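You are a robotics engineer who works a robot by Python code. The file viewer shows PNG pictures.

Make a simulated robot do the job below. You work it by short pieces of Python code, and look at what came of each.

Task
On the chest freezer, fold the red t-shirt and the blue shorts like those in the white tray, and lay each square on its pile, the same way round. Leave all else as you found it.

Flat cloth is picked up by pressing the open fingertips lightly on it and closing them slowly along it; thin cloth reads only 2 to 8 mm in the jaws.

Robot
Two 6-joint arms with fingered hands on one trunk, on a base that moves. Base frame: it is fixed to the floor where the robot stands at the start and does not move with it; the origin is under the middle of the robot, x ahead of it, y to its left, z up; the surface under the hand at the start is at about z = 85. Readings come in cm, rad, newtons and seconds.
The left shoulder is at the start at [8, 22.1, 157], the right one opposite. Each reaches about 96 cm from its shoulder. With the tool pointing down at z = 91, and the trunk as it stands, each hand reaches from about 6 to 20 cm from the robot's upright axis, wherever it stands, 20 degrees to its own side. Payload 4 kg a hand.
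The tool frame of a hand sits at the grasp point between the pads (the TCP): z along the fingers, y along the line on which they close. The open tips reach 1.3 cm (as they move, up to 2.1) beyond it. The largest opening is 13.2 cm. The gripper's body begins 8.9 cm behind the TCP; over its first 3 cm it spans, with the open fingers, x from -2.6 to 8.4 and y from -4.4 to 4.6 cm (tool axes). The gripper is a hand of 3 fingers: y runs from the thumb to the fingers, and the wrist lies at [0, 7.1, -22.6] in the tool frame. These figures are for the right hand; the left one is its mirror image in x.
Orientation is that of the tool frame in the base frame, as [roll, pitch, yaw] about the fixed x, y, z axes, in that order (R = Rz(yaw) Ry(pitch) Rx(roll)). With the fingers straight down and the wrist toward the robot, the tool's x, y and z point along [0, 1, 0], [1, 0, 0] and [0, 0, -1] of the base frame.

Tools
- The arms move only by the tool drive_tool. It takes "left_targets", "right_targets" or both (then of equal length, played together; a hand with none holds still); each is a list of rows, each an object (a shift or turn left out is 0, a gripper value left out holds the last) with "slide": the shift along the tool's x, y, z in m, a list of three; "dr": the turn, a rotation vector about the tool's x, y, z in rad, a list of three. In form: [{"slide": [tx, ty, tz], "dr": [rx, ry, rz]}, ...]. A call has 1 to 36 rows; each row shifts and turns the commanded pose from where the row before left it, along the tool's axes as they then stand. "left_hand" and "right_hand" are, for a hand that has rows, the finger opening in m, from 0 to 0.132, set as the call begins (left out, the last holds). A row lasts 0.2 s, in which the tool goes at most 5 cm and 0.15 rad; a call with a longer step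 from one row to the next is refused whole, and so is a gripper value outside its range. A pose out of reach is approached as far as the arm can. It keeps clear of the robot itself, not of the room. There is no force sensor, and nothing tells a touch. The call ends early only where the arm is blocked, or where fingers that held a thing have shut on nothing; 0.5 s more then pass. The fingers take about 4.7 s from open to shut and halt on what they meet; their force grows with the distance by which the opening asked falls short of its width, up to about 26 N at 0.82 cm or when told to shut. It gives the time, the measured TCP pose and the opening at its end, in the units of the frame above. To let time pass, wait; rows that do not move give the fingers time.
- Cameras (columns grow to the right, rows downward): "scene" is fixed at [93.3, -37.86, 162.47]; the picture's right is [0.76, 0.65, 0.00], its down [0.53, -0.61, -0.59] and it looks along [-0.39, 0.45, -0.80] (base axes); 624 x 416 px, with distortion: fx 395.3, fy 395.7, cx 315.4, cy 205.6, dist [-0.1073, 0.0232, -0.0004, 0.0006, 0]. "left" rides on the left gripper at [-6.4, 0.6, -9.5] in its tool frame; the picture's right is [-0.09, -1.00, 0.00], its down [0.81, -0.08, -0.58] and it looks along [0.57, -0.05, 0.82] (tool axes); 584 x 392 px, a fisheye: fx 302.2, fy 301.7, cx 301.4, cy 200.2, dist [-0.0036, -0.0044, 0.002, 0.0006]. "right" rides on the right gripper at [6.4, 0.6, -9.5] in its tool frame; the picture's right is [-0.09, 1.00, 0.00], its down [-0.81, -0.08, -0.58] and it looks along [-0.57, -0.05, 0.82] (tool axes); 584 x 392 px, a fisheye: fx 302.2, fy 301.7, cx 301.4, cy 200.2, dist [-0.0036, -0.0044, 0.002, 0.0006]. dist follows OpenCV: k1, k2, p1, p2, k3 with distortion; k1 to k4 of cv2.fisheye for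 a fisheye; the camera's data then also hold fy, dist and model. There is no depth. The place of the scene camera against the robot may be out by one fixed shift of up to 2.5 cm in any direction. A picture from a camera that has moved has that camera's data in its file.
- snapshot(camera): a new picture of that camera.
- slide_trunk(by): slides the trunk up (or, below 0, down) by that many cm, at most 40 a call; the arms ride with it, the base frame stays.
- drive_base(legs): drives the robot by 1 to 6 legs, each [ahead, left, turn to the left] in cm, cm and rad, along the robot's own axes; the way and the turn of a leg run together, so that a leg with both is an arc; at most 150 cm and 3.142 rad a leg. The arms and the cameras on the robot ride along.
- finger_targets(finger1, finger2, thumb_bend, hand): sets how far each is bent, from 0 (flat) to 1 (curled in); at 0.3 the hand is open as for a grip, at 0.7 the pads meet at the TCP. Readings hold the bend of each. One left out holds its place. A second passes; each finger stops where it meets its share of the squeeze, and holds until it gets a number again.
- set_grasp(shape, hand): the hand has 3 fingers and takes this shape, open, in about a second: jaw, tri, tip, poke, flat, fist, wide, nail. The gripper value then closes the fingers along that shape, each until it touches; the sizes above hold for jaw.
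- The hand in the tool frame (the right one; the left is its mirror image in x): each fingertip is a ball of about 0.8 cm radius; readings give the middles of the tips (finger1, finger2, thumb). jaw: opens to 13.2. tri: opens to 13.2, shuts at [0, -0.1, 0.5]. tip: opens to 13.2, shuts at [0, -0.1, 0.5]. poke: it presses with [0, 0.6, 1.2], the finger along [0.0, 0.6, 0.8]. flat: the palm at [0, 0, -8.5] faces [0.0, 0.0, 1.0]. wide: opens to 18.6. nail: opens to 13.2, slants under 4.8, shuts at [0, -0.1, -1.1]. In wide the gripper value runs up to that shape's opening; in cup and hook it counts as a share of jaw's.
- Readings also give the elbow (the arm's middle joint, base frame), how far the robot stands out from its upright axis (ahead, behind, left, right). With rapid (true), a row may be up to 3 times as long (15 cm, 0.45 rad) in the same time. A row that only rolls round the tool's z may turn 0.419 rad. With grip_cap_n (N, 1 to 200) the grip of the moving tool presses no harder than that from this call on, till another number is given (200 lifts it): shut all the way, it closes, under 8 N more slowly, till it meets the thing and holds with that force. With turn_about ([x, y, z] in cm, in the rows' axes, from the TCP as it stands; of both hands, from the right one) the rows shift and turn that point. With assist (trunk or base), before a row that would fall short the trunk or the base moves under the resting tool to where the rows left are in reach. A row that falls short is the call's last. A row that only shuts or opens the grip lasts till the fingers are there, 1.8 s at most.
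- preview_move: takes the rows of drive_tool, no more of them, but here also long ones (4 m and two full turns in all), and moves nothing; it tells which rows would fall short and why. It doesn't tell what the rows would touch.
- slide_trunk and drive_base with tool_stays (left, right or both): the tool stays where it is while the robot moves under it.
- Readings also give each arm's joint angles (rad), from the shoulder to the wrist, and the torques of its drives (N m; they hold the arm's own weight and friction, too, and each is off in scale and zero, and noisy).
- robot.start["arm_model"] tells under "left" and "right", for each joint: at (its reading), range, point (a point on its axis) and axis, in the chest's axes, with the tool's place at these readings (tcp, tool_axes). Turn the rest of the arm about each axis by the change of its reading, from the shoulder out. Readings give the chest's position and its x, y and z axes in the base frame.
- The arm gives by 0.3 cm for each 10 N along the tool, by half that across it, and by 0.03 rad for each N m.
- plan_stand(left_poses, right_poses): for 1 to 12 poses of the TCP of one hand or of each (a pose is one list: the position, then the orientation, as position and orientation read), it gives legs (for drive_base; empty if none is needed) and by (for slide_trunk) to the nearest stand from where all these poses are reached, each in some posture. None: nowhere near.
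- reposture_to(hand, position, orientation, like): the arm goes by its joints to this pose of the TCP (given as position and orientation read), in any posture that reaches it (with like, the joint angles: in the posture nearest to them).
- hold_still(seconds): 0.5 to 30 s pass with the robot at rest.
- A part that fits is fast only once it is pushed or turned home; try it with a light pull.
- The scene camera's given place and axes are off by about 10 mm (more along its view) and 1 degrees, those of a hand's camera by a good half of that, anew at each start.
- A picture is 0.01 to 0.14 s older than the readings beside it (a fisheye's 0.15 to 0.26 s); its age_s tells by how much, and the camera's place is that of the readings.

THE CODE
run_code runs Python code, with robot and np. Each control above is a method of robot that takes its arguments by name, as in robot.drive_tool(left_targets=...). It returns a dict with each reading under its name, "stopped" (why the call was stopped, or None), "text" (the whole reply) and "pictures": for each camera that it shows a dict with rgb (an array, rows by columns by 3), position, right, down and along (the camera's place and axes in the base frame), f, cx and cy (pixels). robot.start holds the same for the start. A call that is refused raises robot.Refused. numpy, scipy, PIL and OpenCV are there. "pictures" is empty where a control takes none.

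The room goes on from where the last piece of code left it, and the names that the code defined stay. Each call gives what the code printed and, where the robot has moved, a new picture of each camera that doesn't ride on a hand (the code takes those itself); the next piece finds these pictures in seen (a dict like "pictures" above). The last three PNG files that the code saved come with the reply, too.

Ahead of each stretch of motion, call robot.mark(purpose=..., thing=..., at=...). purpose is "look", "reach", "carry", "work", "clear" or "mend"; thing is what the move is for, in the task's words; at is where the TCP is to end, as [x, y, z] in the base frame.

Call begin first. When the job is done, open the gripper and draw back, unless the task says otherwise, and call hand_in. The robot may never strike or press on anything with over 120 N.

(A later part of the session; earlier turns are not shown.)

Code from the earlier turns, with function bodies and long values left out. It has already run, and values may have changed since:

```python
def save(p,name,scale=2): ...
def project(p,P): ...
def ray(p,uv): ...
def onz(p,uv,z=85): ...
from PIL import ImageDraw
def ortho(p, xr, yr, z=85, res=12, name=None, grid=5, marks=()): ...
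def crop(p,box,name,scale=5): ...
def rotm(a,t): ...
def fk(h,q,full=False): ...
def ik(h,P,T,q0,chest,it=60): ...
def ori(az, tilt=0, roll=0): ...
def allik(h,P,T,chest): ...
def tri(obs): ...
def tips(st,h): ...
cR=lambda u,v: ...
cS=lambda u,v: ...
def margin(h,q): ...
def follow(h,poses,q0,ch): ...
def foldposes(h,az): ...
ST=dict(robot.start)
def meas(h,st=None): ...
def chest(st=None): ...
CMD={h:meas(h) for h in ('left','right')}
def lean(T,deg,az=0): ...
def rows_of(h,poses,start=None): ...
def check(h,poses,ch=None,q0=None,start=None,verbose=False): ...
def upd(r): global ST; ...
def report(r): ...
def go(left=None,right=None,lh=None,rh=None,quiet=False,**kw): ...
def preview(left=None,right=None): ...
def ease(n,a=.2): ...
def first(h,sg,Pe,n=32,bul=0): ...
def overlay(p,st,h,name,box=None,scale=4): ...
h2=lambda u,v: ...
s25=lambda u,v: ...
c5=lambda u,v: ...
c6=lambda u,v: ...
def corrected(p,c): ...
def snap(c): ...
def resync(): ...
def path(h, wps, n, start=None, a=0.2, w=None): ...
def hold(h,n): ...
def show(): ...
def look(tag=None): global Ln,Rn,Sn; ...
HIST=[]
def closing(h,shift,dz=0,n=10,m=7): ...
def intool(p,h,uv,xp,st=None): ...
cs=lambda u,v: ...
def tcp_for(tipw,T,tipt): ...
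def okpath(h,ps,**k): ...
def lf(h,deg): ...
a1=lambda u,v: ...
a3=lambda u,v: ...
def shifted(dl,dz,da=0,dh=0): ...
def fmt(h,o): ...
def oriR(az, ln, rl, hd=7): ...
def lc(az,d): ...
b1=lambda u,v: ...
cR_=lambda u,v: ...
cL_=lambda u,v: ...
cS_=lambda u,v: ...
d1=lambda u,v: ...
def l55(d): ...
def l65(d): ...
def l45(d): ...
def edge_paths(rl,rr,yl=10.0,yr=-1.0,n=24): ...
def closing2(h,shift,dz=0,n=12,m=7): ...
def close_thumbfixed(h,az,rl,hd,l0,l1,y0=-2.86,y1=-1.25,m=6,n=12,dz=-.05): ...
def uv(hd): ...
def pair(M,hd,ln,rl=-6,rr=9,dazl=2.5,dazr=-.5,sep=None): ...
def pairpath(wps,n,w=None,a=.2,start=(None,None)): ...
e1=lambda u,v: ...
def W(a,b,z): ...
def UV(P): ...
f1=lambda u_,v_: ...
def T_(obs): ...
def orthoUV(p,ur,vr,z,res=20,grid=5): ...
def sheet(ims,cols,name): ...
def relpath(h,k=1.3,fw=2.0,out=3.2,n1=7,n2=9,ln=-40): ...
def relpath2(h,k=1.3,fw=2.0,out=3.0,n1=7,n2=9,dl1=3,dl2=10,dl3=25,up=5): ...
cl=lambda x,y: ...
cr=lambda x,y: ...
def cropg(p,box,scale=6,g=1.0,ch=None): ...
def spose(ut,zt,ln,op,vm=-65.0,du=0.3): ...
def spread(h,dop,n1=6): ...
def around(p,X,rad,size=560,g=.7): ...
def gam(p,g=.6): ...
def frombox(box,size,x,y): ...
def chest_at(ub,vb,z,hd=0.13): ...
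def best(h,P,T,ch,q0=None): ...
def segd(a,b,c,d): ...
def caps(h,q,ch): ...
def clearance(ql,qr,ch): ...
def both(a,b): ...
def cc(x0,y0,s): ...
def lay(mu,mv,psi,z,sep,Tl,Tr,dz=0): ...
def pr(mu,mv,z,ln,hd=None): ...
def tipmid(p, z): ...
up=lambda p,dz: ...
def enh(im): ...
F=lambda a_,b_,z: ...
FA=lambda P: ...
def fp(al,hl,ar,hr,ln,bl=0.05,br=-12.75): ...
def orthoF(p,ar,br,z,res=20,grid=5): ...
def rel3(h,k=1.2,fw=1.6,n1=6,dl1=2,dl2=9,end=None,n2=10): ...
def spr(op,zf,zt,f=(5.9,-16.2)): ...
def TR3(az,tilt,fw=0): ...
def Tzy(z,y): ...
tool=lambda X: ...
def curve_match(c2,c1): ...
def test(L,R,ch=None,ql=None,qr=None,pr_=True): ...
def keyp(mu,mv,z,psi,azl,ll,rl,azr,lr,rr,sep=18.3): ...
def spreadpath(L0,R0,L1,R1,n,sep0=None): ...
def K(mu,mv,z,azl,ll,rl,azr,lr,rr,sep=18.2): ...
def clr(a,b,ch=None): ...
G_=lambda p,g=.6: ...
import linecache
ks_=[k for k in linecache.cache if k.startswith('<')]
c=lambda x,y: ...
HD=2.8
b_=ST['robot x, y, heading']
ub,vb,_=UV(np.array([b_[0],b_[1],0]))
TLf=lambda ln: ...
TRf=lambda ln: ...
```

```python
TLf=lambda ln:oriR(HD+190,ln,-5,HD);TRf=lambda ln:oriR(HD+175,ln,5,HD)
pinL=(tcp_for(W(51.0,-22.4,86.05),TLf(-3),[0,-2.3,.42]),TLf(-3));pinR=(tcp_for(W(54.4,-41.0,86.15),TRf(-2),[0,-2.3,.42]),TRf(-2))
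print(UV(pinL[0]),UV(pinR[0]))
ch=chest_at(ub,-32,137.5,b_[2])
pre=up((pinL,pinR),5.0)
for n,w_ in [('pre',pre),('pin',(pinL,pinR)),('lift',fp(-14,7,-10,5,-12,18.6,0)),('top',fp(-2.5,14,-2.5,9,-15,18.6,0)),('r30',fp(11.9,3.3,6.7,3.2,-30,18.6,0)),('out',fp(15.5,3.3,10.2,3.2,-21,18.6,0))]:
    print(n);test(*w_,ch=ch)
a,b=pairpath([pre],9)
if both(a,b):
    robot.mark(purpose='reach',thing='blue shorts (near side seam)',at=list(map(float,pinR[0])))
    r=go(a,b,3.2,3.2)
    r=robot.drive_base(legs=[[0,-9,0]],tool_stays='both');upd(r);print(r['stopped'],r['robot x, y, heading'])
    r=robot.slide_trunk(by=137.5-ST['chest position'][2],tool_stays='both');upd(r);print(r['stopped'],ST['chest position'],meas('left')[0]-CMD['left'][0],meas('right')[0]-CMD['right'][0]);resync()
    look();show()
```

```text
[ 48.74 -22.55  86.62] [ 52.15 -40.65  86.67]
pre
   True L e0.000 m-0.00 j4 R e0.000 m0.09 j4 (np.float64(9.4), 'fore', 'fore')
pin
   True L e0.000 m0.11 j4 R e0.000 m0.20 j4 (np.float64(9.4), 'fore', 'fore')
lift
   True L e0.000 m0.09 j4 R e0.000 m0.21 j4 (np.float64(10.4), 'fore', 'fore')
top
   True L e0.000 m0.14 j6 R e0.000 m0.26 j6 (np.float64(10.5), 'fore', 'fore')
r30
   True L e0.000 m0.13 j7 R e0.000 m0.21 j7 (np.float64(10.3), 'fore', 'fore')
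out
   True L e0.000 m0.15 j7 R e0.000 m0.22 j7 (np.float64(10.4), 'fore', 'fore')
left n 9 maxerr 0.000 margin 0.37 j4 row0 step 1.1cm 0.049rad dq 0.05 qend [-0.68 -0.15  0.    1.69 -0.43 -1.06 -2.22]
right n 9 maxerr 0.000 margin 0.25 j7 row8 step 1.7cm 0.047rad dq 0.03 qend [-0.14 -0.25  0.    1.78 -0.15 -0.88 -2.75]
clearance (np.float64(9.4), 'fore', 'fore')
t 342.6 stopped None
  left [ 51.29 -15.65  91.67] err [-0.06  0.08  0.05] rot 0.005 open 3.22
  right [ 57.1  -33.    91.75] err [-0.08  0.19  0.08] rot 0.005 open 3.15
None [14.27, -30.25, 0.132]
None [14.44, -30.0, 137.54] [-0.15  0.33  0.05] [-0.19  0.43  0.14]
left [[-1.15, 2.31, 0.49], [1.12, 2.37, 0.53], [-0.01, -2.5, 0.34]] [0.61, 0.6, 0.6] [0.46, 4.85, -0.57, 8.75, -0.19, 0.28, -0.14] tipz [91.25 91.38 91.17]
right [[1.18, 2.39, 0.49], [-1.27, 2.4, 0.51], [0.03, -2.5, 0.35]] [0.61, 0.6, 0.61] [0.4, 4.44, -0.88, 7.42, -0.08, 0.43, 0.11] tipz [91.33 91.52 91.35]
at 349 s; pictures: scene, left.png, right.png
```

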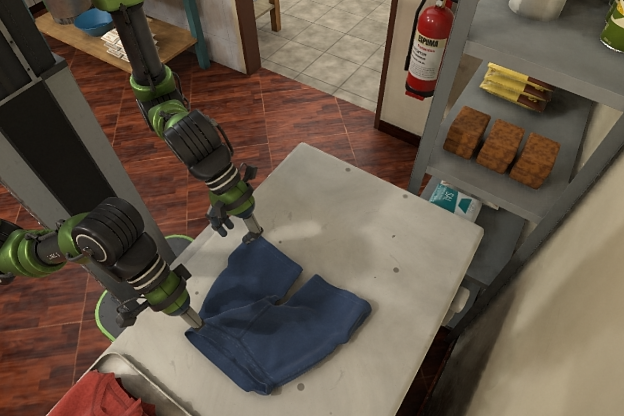

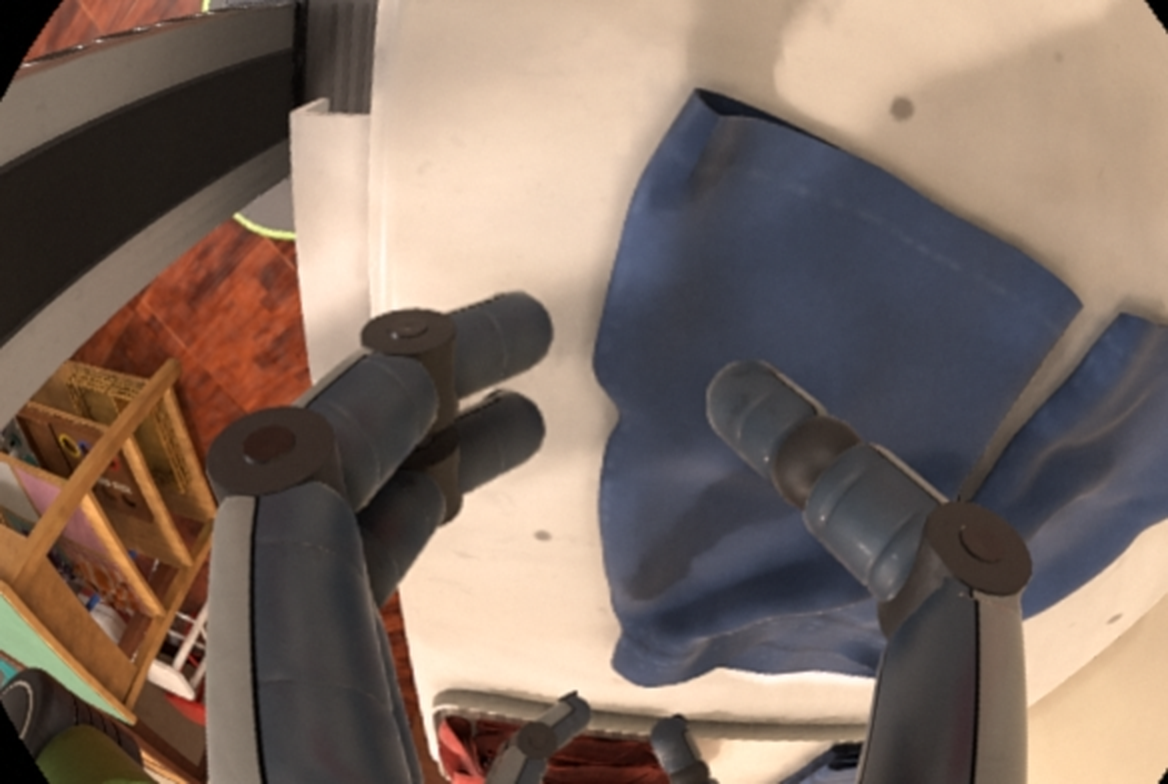

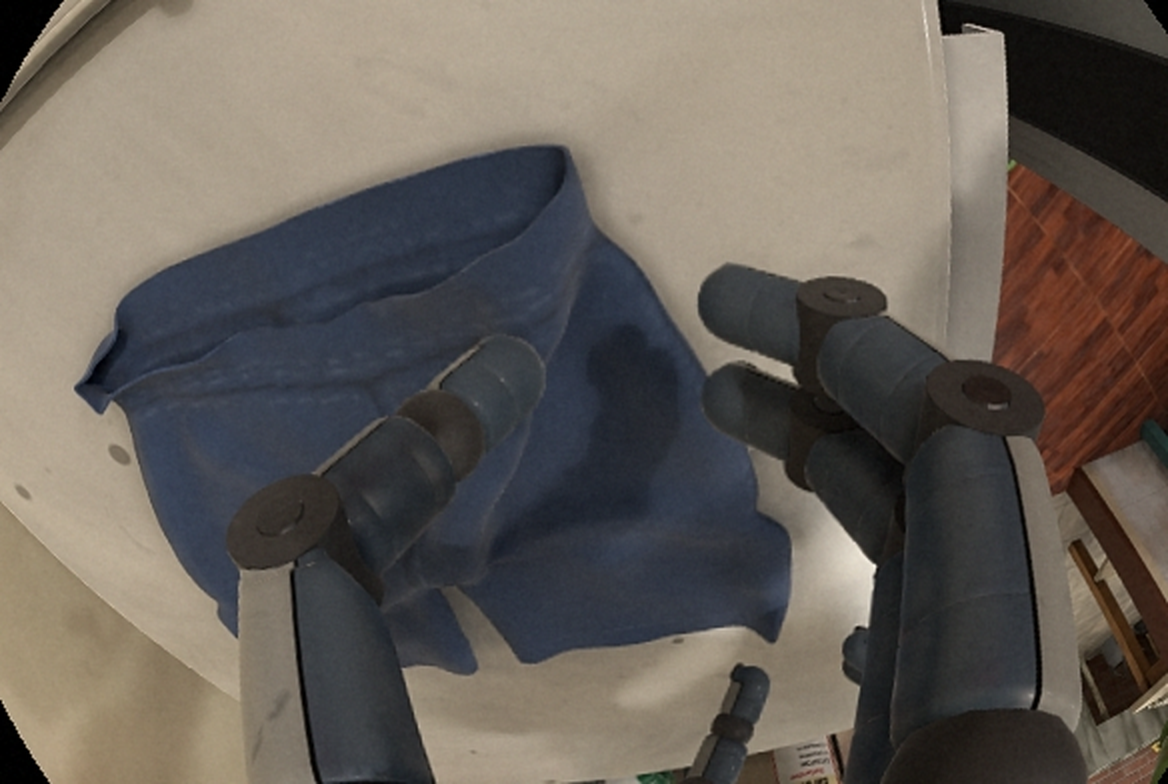

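```python
def marktips(p,poses,name,box=None,scale=3,g=.55):
    box=box or (0,0,584,392)
    im=cropg(p,box,scale,g);d=ImageDraw.Draw(im)
    for h,(P,T) in poses:
        for t in np.array(ST[h+'_fingertips']):
            X=P+T@t
            for zz,col in ((X[2]-.8,'red'),(87.8,'yellow')):
                q=(project(p,[X[0],X[1],zz])-box[:2])*scale;d.ellipse([q[0]-4,q[1]-4,q[0]+4,q[1]+4],outline=col)
    im.save(name)
marktips(Rn,[('right',pinR)],'a.png',(150,40,420,260),4);marktips(Ln,[('left',pinL)],'b.png',(220,20,480,260),4)
Rp=HIST[-2][2]
for n,obs in [('corner back',[(Rn,h2(563,147)),(Rp,h2(862,78))]),('side wb',[(Rn,h2(592,222)),(Rp,h2(880,133))])]:
    X,e=tri(obs);print(n,np.round(UV(X),1),e)
print(np.round([UV(onz(Rn,h2(*q),85.3)[0]) for q in [(563,147),(592,222),(635,265)]],1))
print(np.round([UV(onz(Ln,h2(*q),85.4)[0]) for q in [(596,360),(610,270),(640,180),(697,92)]],1))
```

```text
corner back [ 52.2 -43.8  87.1] [1.3, 0.9]
side wb [ 52.1 -41.4  86.8] [1.0, 0.7]
[[ 52.3 -43.3  85.3]
 [ 52.2 -40.9  85.3]
 [ 51.4 -39.2  85.3]]
[[ 48.2 -25.7  85.4]
 [ 48.  -22.6  85.4]
 [ 48.3 -19.8  85.4]
 [ 49.2 -17.2  85.4]]
at 349 s; pictures: a.png, b.png
```

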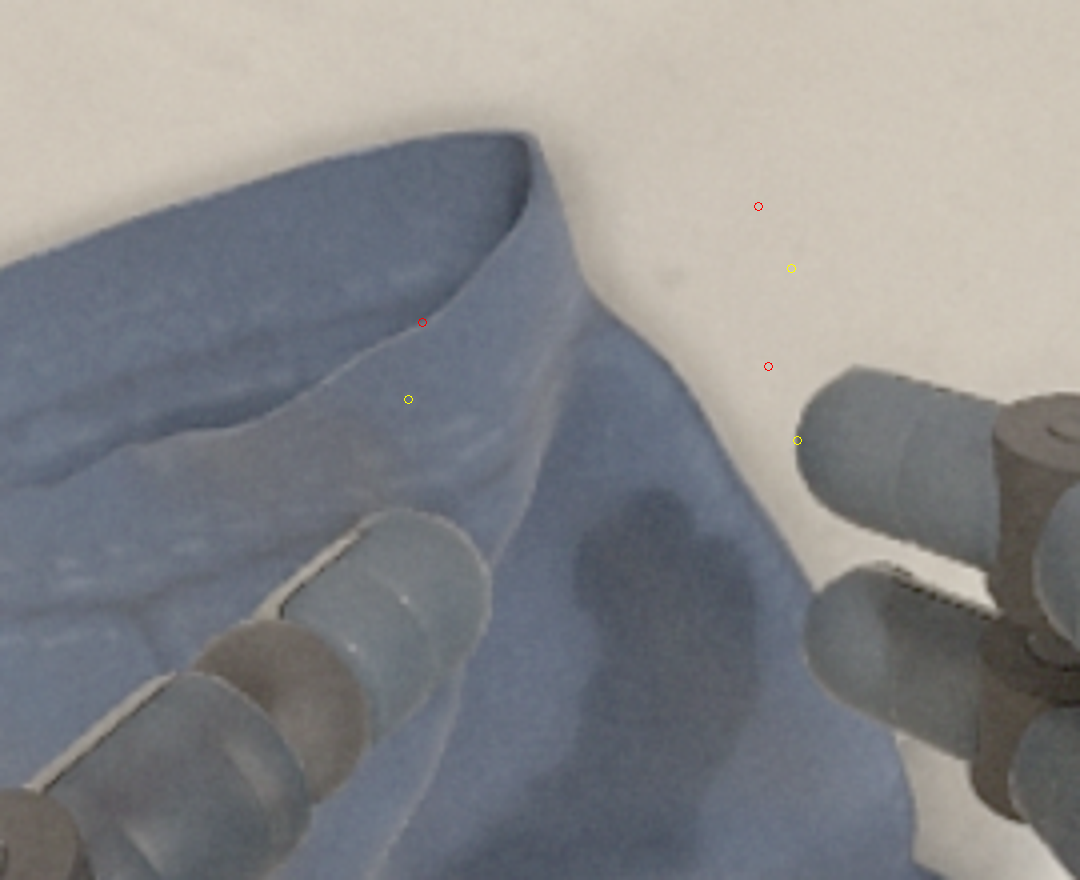

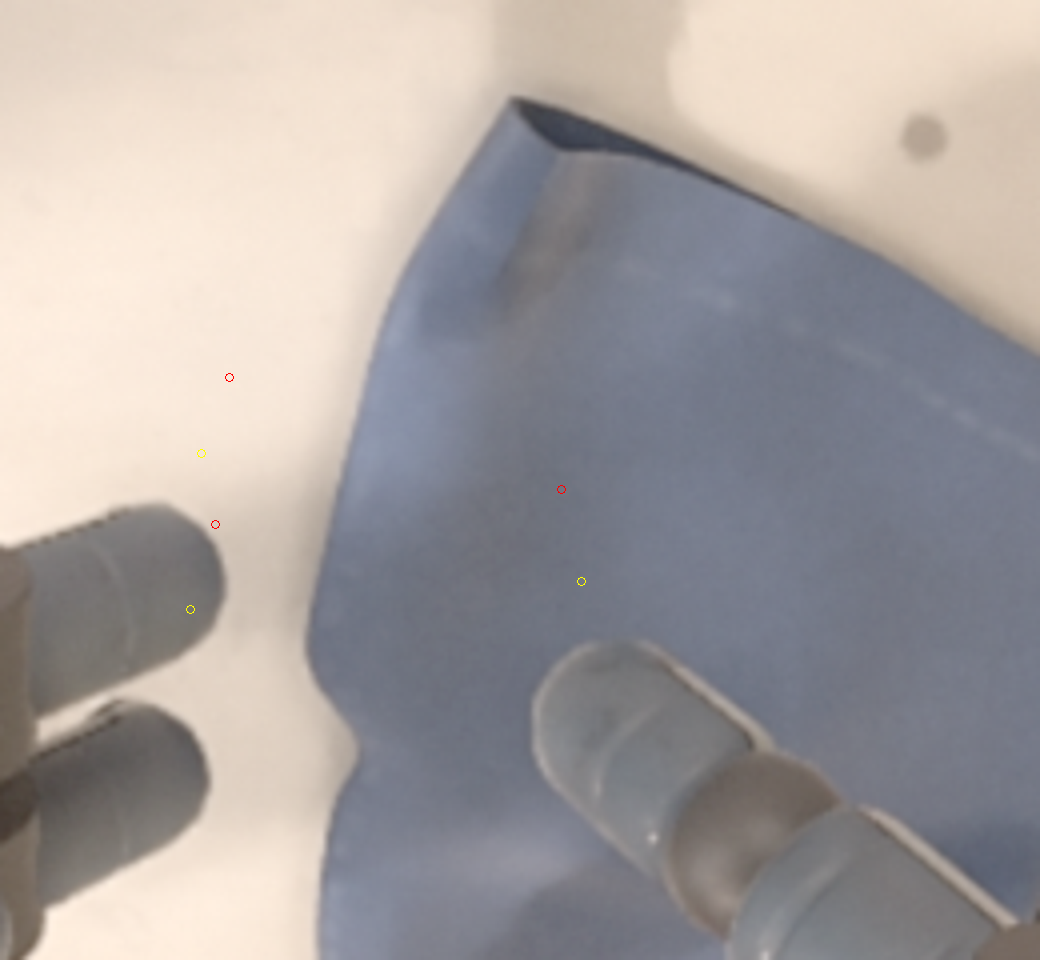

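```python
TT=[0,-2.5,.35]
pl=lambda u_,v_,z:(tcp_for(W(u_,v_,z),TLf(-2),TT),TLf(-2));prr=lambda u_,v_,z:(tcp_for(W(u_,v_,z),TRf(-1),TT),TRf(-1))
a,b=pairpath([(pl(50.8,-22.4,88.8),prr(54.7,-40.4,88.9)),(pl(50.8,-22.4,85.97),prr(54.5,-41.3,86.0))],9,w=[1,1.3])
if both(a,b):
    robot.mark(purpose='reach',thing='blue shorts (near side seam)',at=list(map(float,b[-1][0])))
    r=go(a,b);show();look()
    print([np.round(UV(t),1) for t in tips(ST,'left')],[np.round(UV(t),1) for t in tips(ST,'right')])
```

```text
left n 9 maxerr 0.000 margin 0.00 j4 row0 step 0.8cm 0.006rad dq 0.03 qend [-0.44 -0.27  0.    2.21 -0.26 -1.34 -2.6 ]
right n 9 maxerr 0.000 margin 0.09 j4 row0 step 0.8cm 0.007rad dq 0.03 qend [-0.42 -0.18  0.    2.13 -0.3  -1.34 -2.54]
clearance (np.float64(8.8), 'fore', 'fore')
t 351.0 stopped None
  left [ 51.   -15.84  86.65] err [ 0.06 -0.03  0.21] rot 0.007 open 3.25
  right [ 57.2  -33.4   86.62] err [0.09 0.06 0.21] rot 0.008 open 3.2
left [[-1.15, 2.31, 0.49], [1.12, 2.37, 0.53], [-0.01, -2.5, 0.34]] [0.61, 0.6, 0.6] [-0.05, 1.3, -0.23, 7.41, -0.27, -0.1, -0.05] tipz [86.17 86.32 86.2 ]
right [[1.18, 2.39, 0.49], [-1.27, 2.4, 0.51], [0.0, -2.39, 0.37]] [0.61, 0.6, 0.6] [1.09, 0.37, -1.4, 5.88, -0.36, -0.17, 0.04] tipz [86.07 86.26 86.21]
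[array([ 46. , -21.7,  86.2]), array([ 46.1, -24. ,  86.3]), array([ 50.9, -22.4,  86.2])] [array([ 49.6, -41.6,  86.1]), array([ 50. , -39.2,  86.3]), array([ 54.5, -41.2,  86.2])]
at 351 s; pictures: scene, left.png, right.png
```

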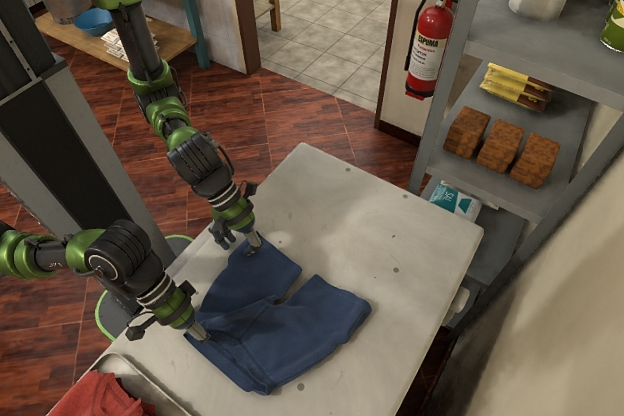

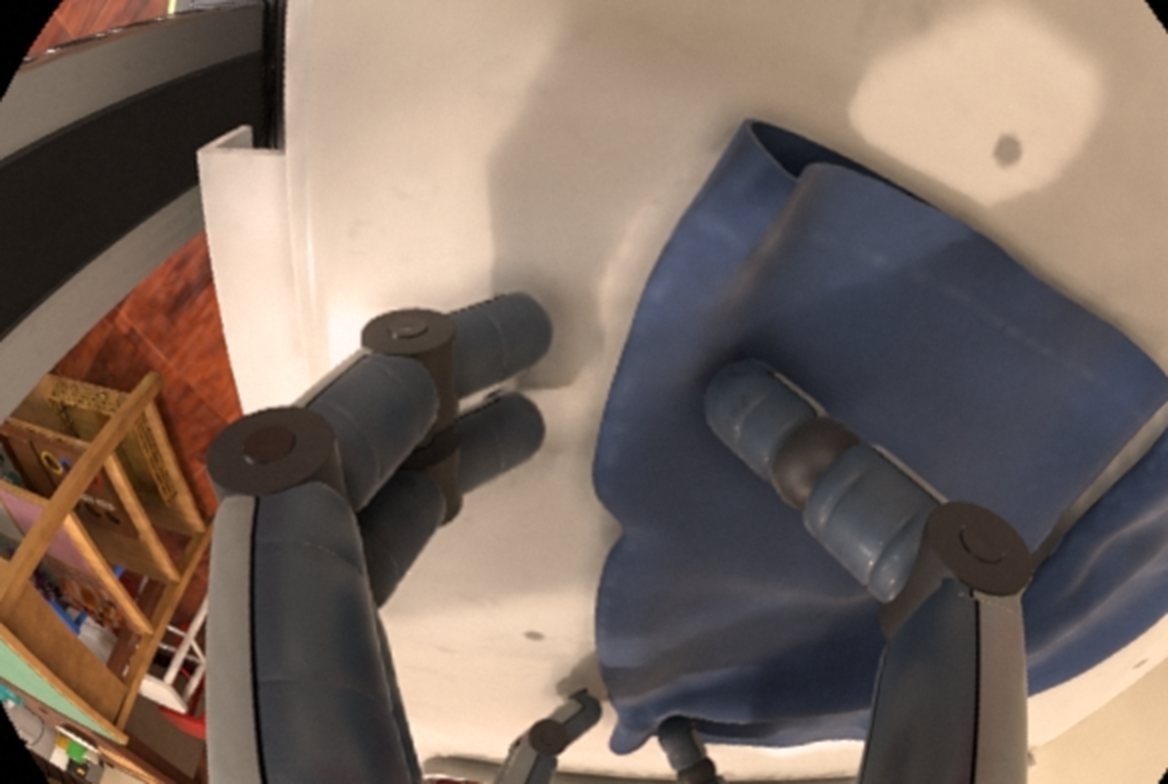

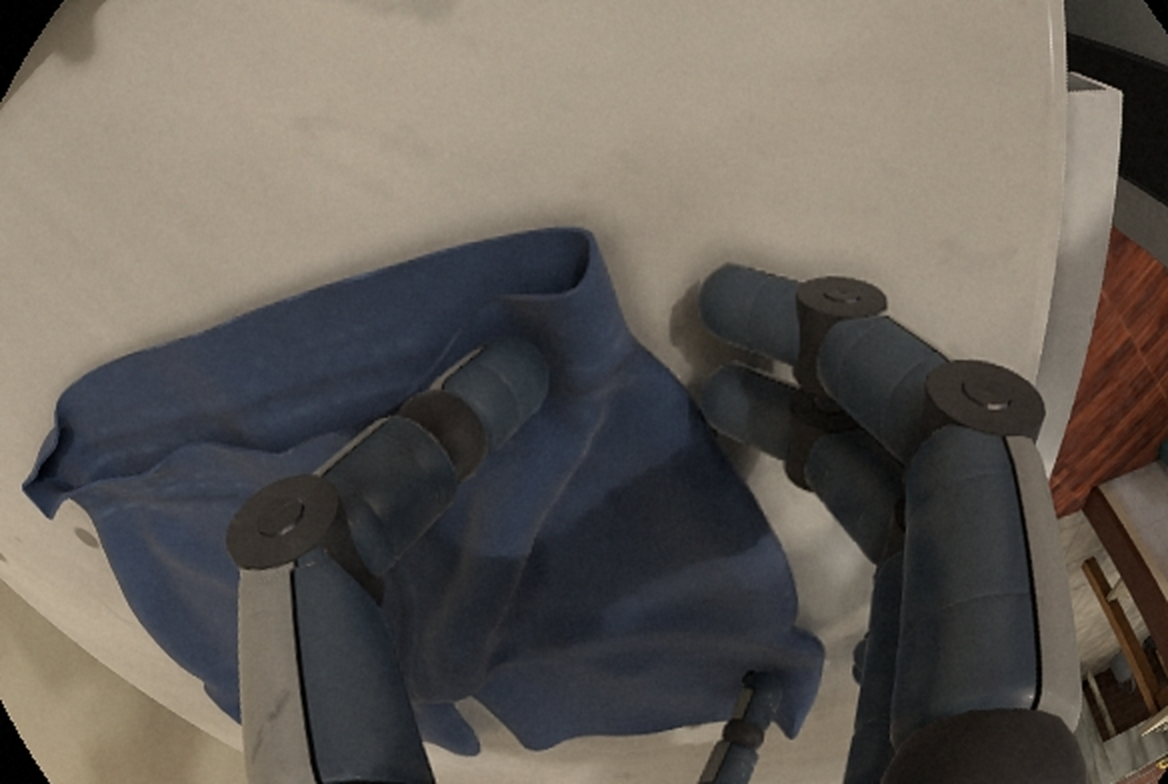

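```python
robot.mark(purpose='reach',thing='blue shorts (near side seam)',at=list(map(float,CMD['right'][0]-CMD['right'][1][:,1]*1.5)))
r=go(closing('left',-1.55,dz=-.12,n=8,m=6),closing('right',-1.5,dz=-.08,n=8,m=6),0,0,grip_cap_n=10);show();look()
print([np.round(FA(t),1) for t in tips(ST,'left')],[np.round(FA(t),1) for t in tips(ST,'right')])
```

```text
t 353.3 stopped None
  left [ 52.42 -15.57  86.61] err [-0.03 -0.1   0.36] rot 0.003 open 0.0
  right [ 58.59 -33.46  86.6 ] err [-0.02  0.06  0.31] rot 0.005 open 0.0
left [[-1.18, 0.59, 0.68], [1.25, 0.43, 0.57], [0.03, -0.68, 0.34]] [0.7, 0.71, 0.7] [0.77, 2.19, -0.59, 5.94, -0.29, 0.11, -0.21] tipz [85.87 86.16 86.24]
right [[1.13, 0.62, 0.62], [-1.17, 0.55, 0.58], [0.04, -1.1, 0.3]] [0.71, 0.71, 0.68] [1.48, 1.2, -0.99, 4.06, -0.34, 0.12, -0.03] tipz [85.9  86.13 86.28]
[array([-15.2,  18.5,  85.9]), array([-14.6,  16.1,  86.2]), array([-13.7,  17.5,  86.2])] [array([-9.8, -1.7, 85.9]), array([-9.5,  0.6, 86.1]), array([-8. , -0.8, 86.3])]
at 353 s; pictures: scene, left.png, right.png
```

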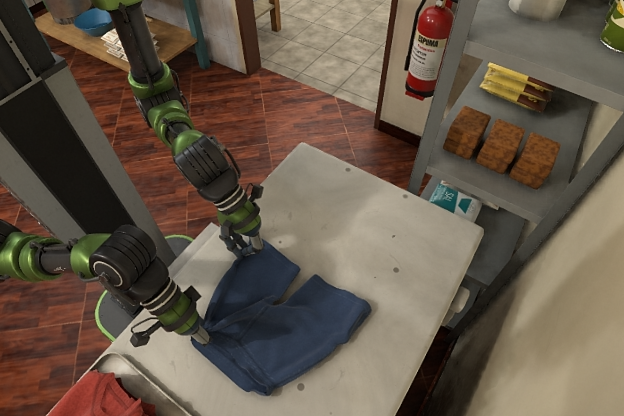

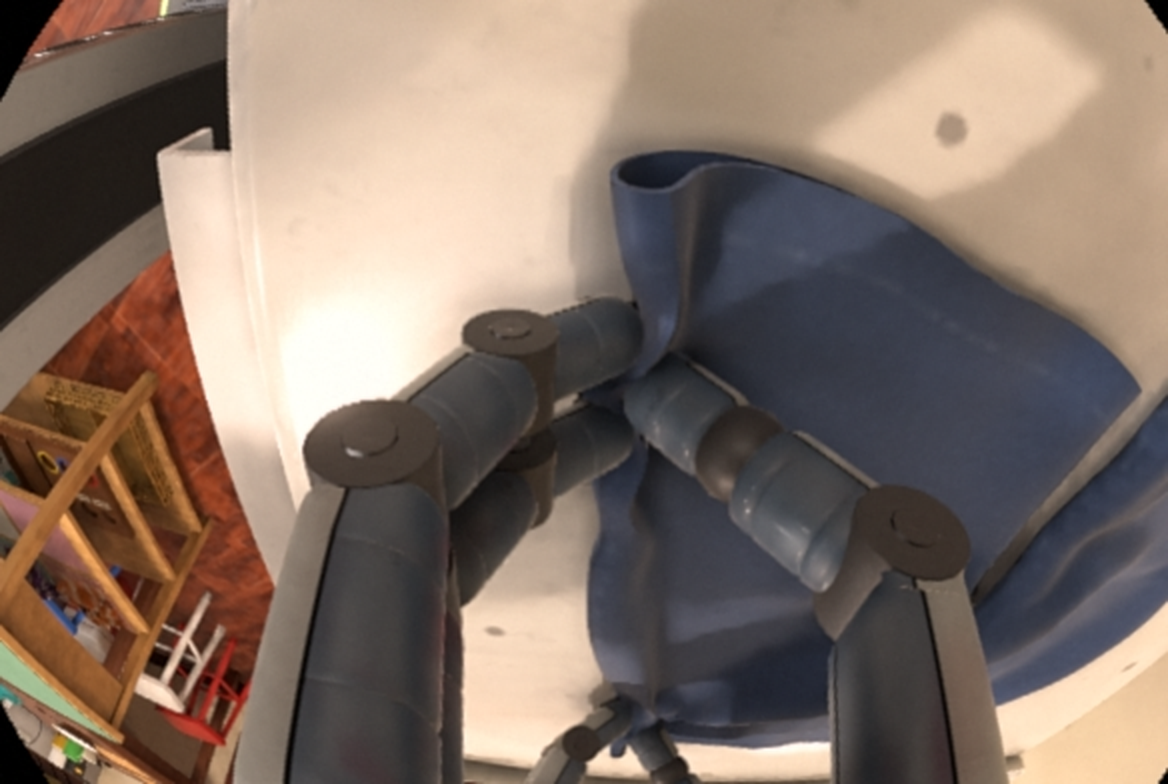

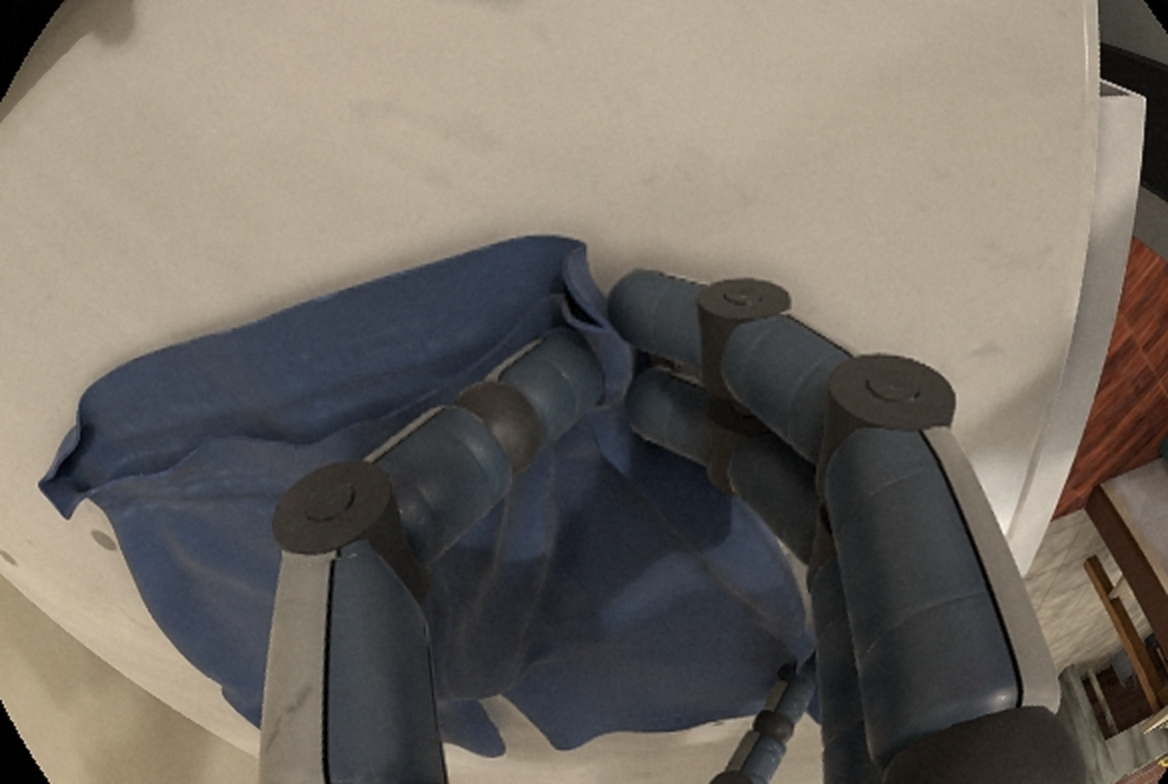

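```python
f2_=lambda al,hl,ar,hr,ln,bl=17.4,br=-.75:fp(al,hl,ar,hr,ln,bl,br)
wps=[f2_(-16.3,3.2,-11.1,2.7,-7),f2_(-14.6,8,-10,5.5,-11),f2_(-9.5,12.4,-6.8,8.2,-13),f2_(-2.5,13.9,-2.5,9.1,-15),f2_(2.5,13,0.8,8.6,-19)]
a,b=pairpath(wps,17,w=[4,4.6,5.8,6,4.5],a=.18)
if both(a,b):
    robot.mark(purpose='work',thing='blue shorts (fold leg onto leg)',at=list(map(float,F(6.2,-.75,88.3))))
    r=go(a,b);show();look();save(Sn,'scene.png')
```

```text
left n 17 maxerr 0.000 margin 0.06 j4 row5 step 2.2cm 0.036rad dq 0.10 qend [-0.26  0.49  0.    1.67 -0.09 -1.81 -2.83]
right n 17 maxerr 0.000 margin 0.18 j4 row4 step 1.4cm 0.042rad dq 0.07 qend [-0.23  0.34  0.    1.76 -0.08 -1.75 -2.77]
clearance (np.float64(10.0), 'fore', 'fore')
t 357.4 stopped None
  left [ 69.35 -14.88  98.47] err [ 0.02 -0.09 -0.03] rot 0.004 open 0.0
  right [ 68.6  -33.07  94.03] err [ 0.08 -0.01 -0.07] rot 0.006 open 0.08
left [[-1.18, 0.59, 0.68], [1.21, 0.39, 0.59], [0.01, -0.57, 0.37]] [0.71, 0.71, 0.7] [0.37, 15.61, -0.63, 8.6, -0.18, 0.24, -0.06] tipz [97.99 98.08 97.93]
right [[1.18, 0.6, 0.45], [-1.17, 0.55, 0.58], [0.04, -1.1, 0.3]] [0.71, 0.71, 0.68] [0.58, 12.1, -1.11, 7.94, -0.11, 0.27, 0.15] tipz [93.73 93.73 93.39]
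at 357 s; pictures: scene, left.png, right.png, scene.png
```

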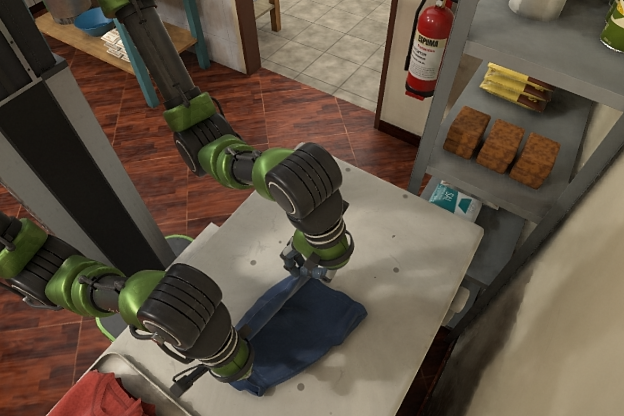

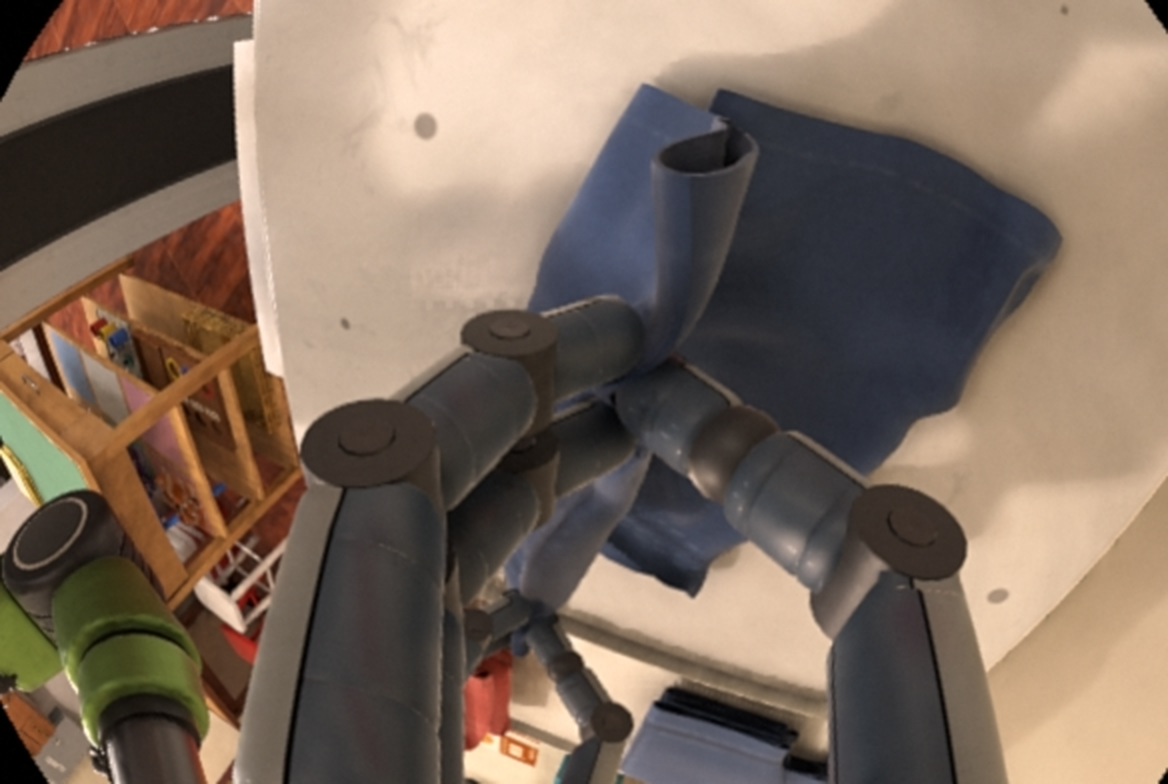

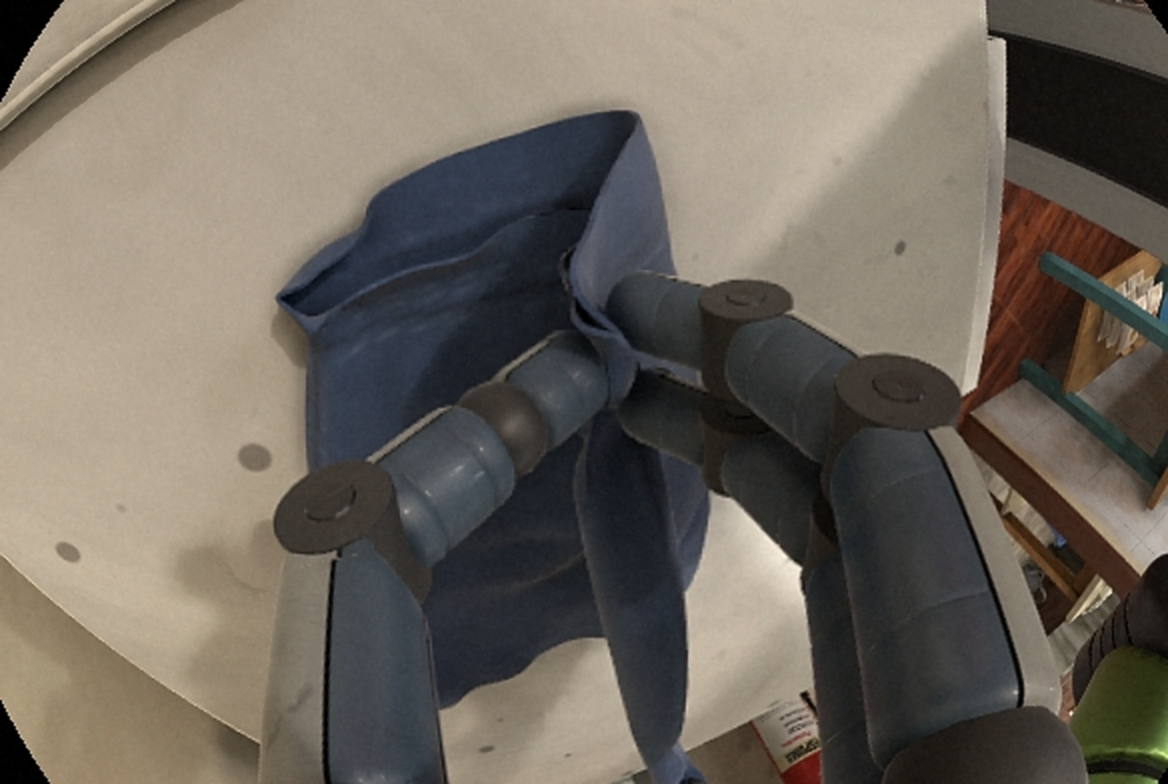

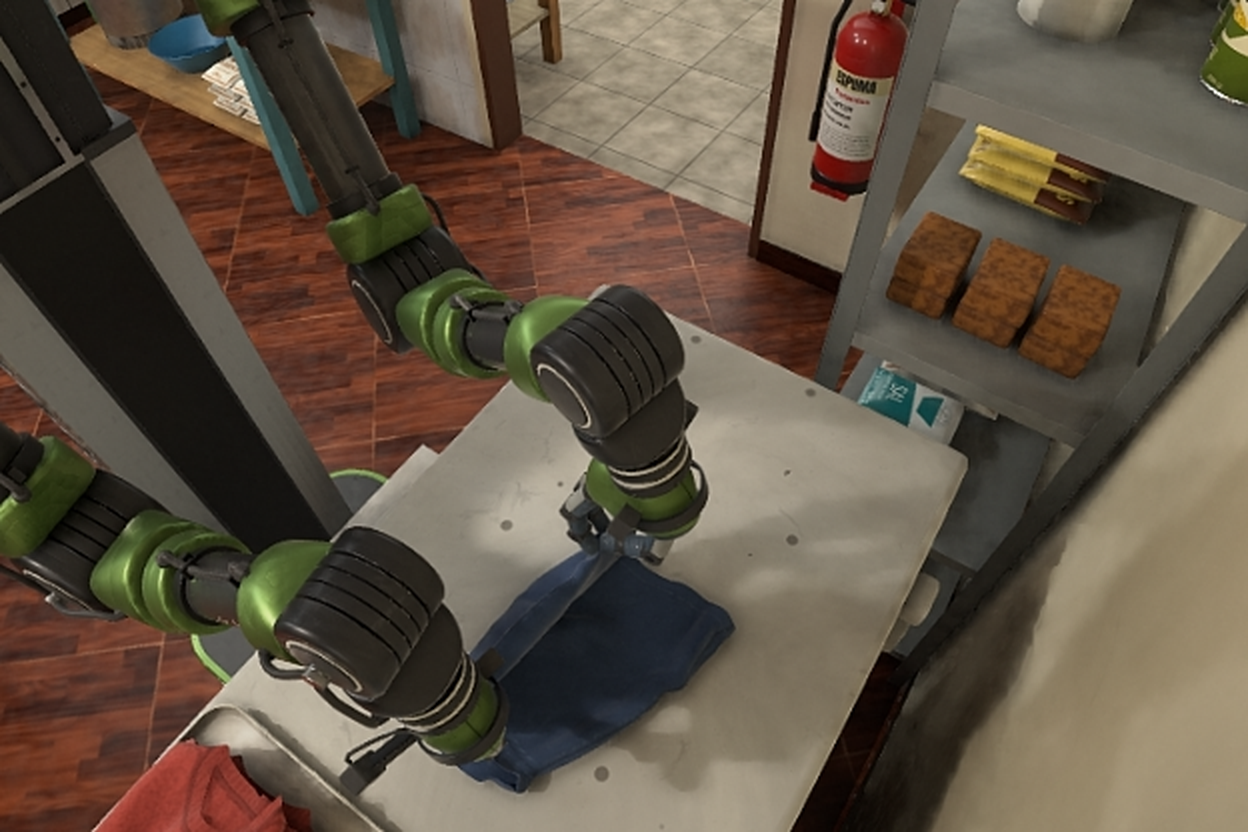

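```python
sheet([orthoF(gam(p),(-8,20),(-7,27),85.6,12) for p in (Sn,Ln,Rn)],3,'a.png')
for n,obs in [('B waist corner',[(Rn,h2(278,297)),(Ln,h2(694,597))]),('B hem',[(Ln,h2(1060,238)),(Sn,h2(732,622))]),('B notch',[(Ln,h2(958,405)),(Sn,h2(686,686))])]:
    X,e=tri(obs);print(n,np.round(FA(X),1),e)
print(np.round([FA(onz(Ln,h2(*q),85.5)[0]) for q in [(718,90),(645,85),(540,270)]],1))
print(np.round([FA(onz(Rn,h2(*q),85.5)[0]) for q in [(635,112),(372,200),(312,335),(307,450)]],1))
```

```text
B waist corner [ 8.5 -2.2 86.9] [1.3, 0.7]
B hem [14.1 22.4 86.4] [0.2, 0.1]
B notch [14.2 14.5 86.3] [1.1, 0.5]
[[ 0.7 21.9 85.5]
 [-1.9 21.2 85.5]
 [-4.2 12.3 85.5]]
[[-3.2 -3.9 85.5]
 [ 5.2 -3.5 85.5]
 [ 8.6 -0.1 85.5]
 [10.8  4.1 85.5]]
at 357 s; pictures: a.png
```

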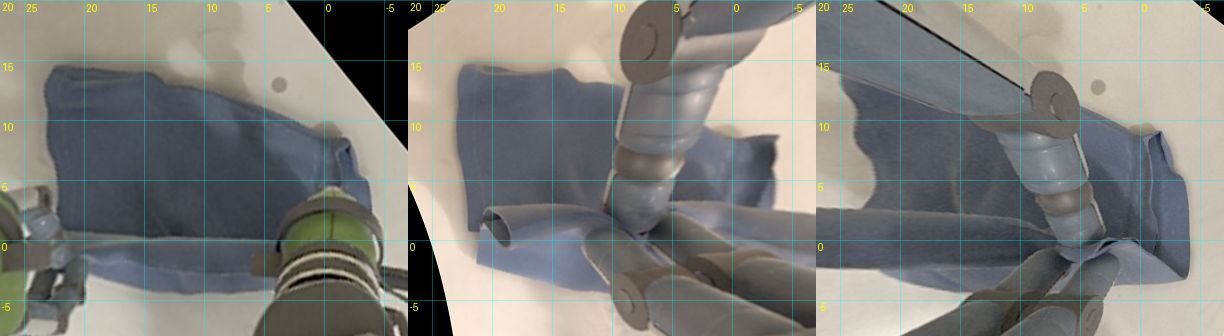

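```python
wps=[f2_(7.5,10.7,3.8,7.4,-23),f2_(11.2,6.6,6.1,5.3,-28),f2_(12.8,3.4,7.2,3.4,-30)]
a,b=pairpath(wps,11,w=[4.5,4.3,2.9],a=.22)
if both(a,b):
    r=go(a,b);show();look();save(Sn,'scene.png')
```

```text
left n 11 maxerr 0.000 margin 0.16 j7 row7 step 1.8cm 0.028rad dq 0.14 qend [-0.22  0.91  0.    0.6  -0.05 -1.35 -2.84]
right n 11 maxerr 0.000 margin 0.19 j7 row10 step 1.0cm 0.028rad dq 0.07 qend [-0.17  0.58  0.    1.21 -0.01 -1.61 -2.81]
clearance (np.float64(10.0), 'fore', 'fore')
t 360.8 stopped None
  left [ 79.81 -14.34  88.85] err [ 0.1  -0.05 -0.03] rot 0.005 open 0.0
  right [ 75.07 -32.74  88.78] err [ 0.06  0.01 -0.1 ] rot 0.004 open 0.08
left [[-1.18, 0.59, 0.68], [1.18, 0.52, 0.59], [0.01, -0.57, 0.37]] [0.71, 0.71, 0.7] [1.15, 20.65, -0.37, 9.13, -0.22, -0.09, -0.18] tipz [88.56 88.61 88.24]
right [[1.18, 0.6, 0.45], [-1.18, 0.49, 0.59], [-0.09, -0.97, 0.27]] [0.71, 0.71, 0.68] [0.96, 15.99, -2.29, 8.19, -0.16, -0.08, 0.16] tipz [88.64 88.56 88.06]
at 361 s; pictures: scene, left.png, right.png, scene.png
```

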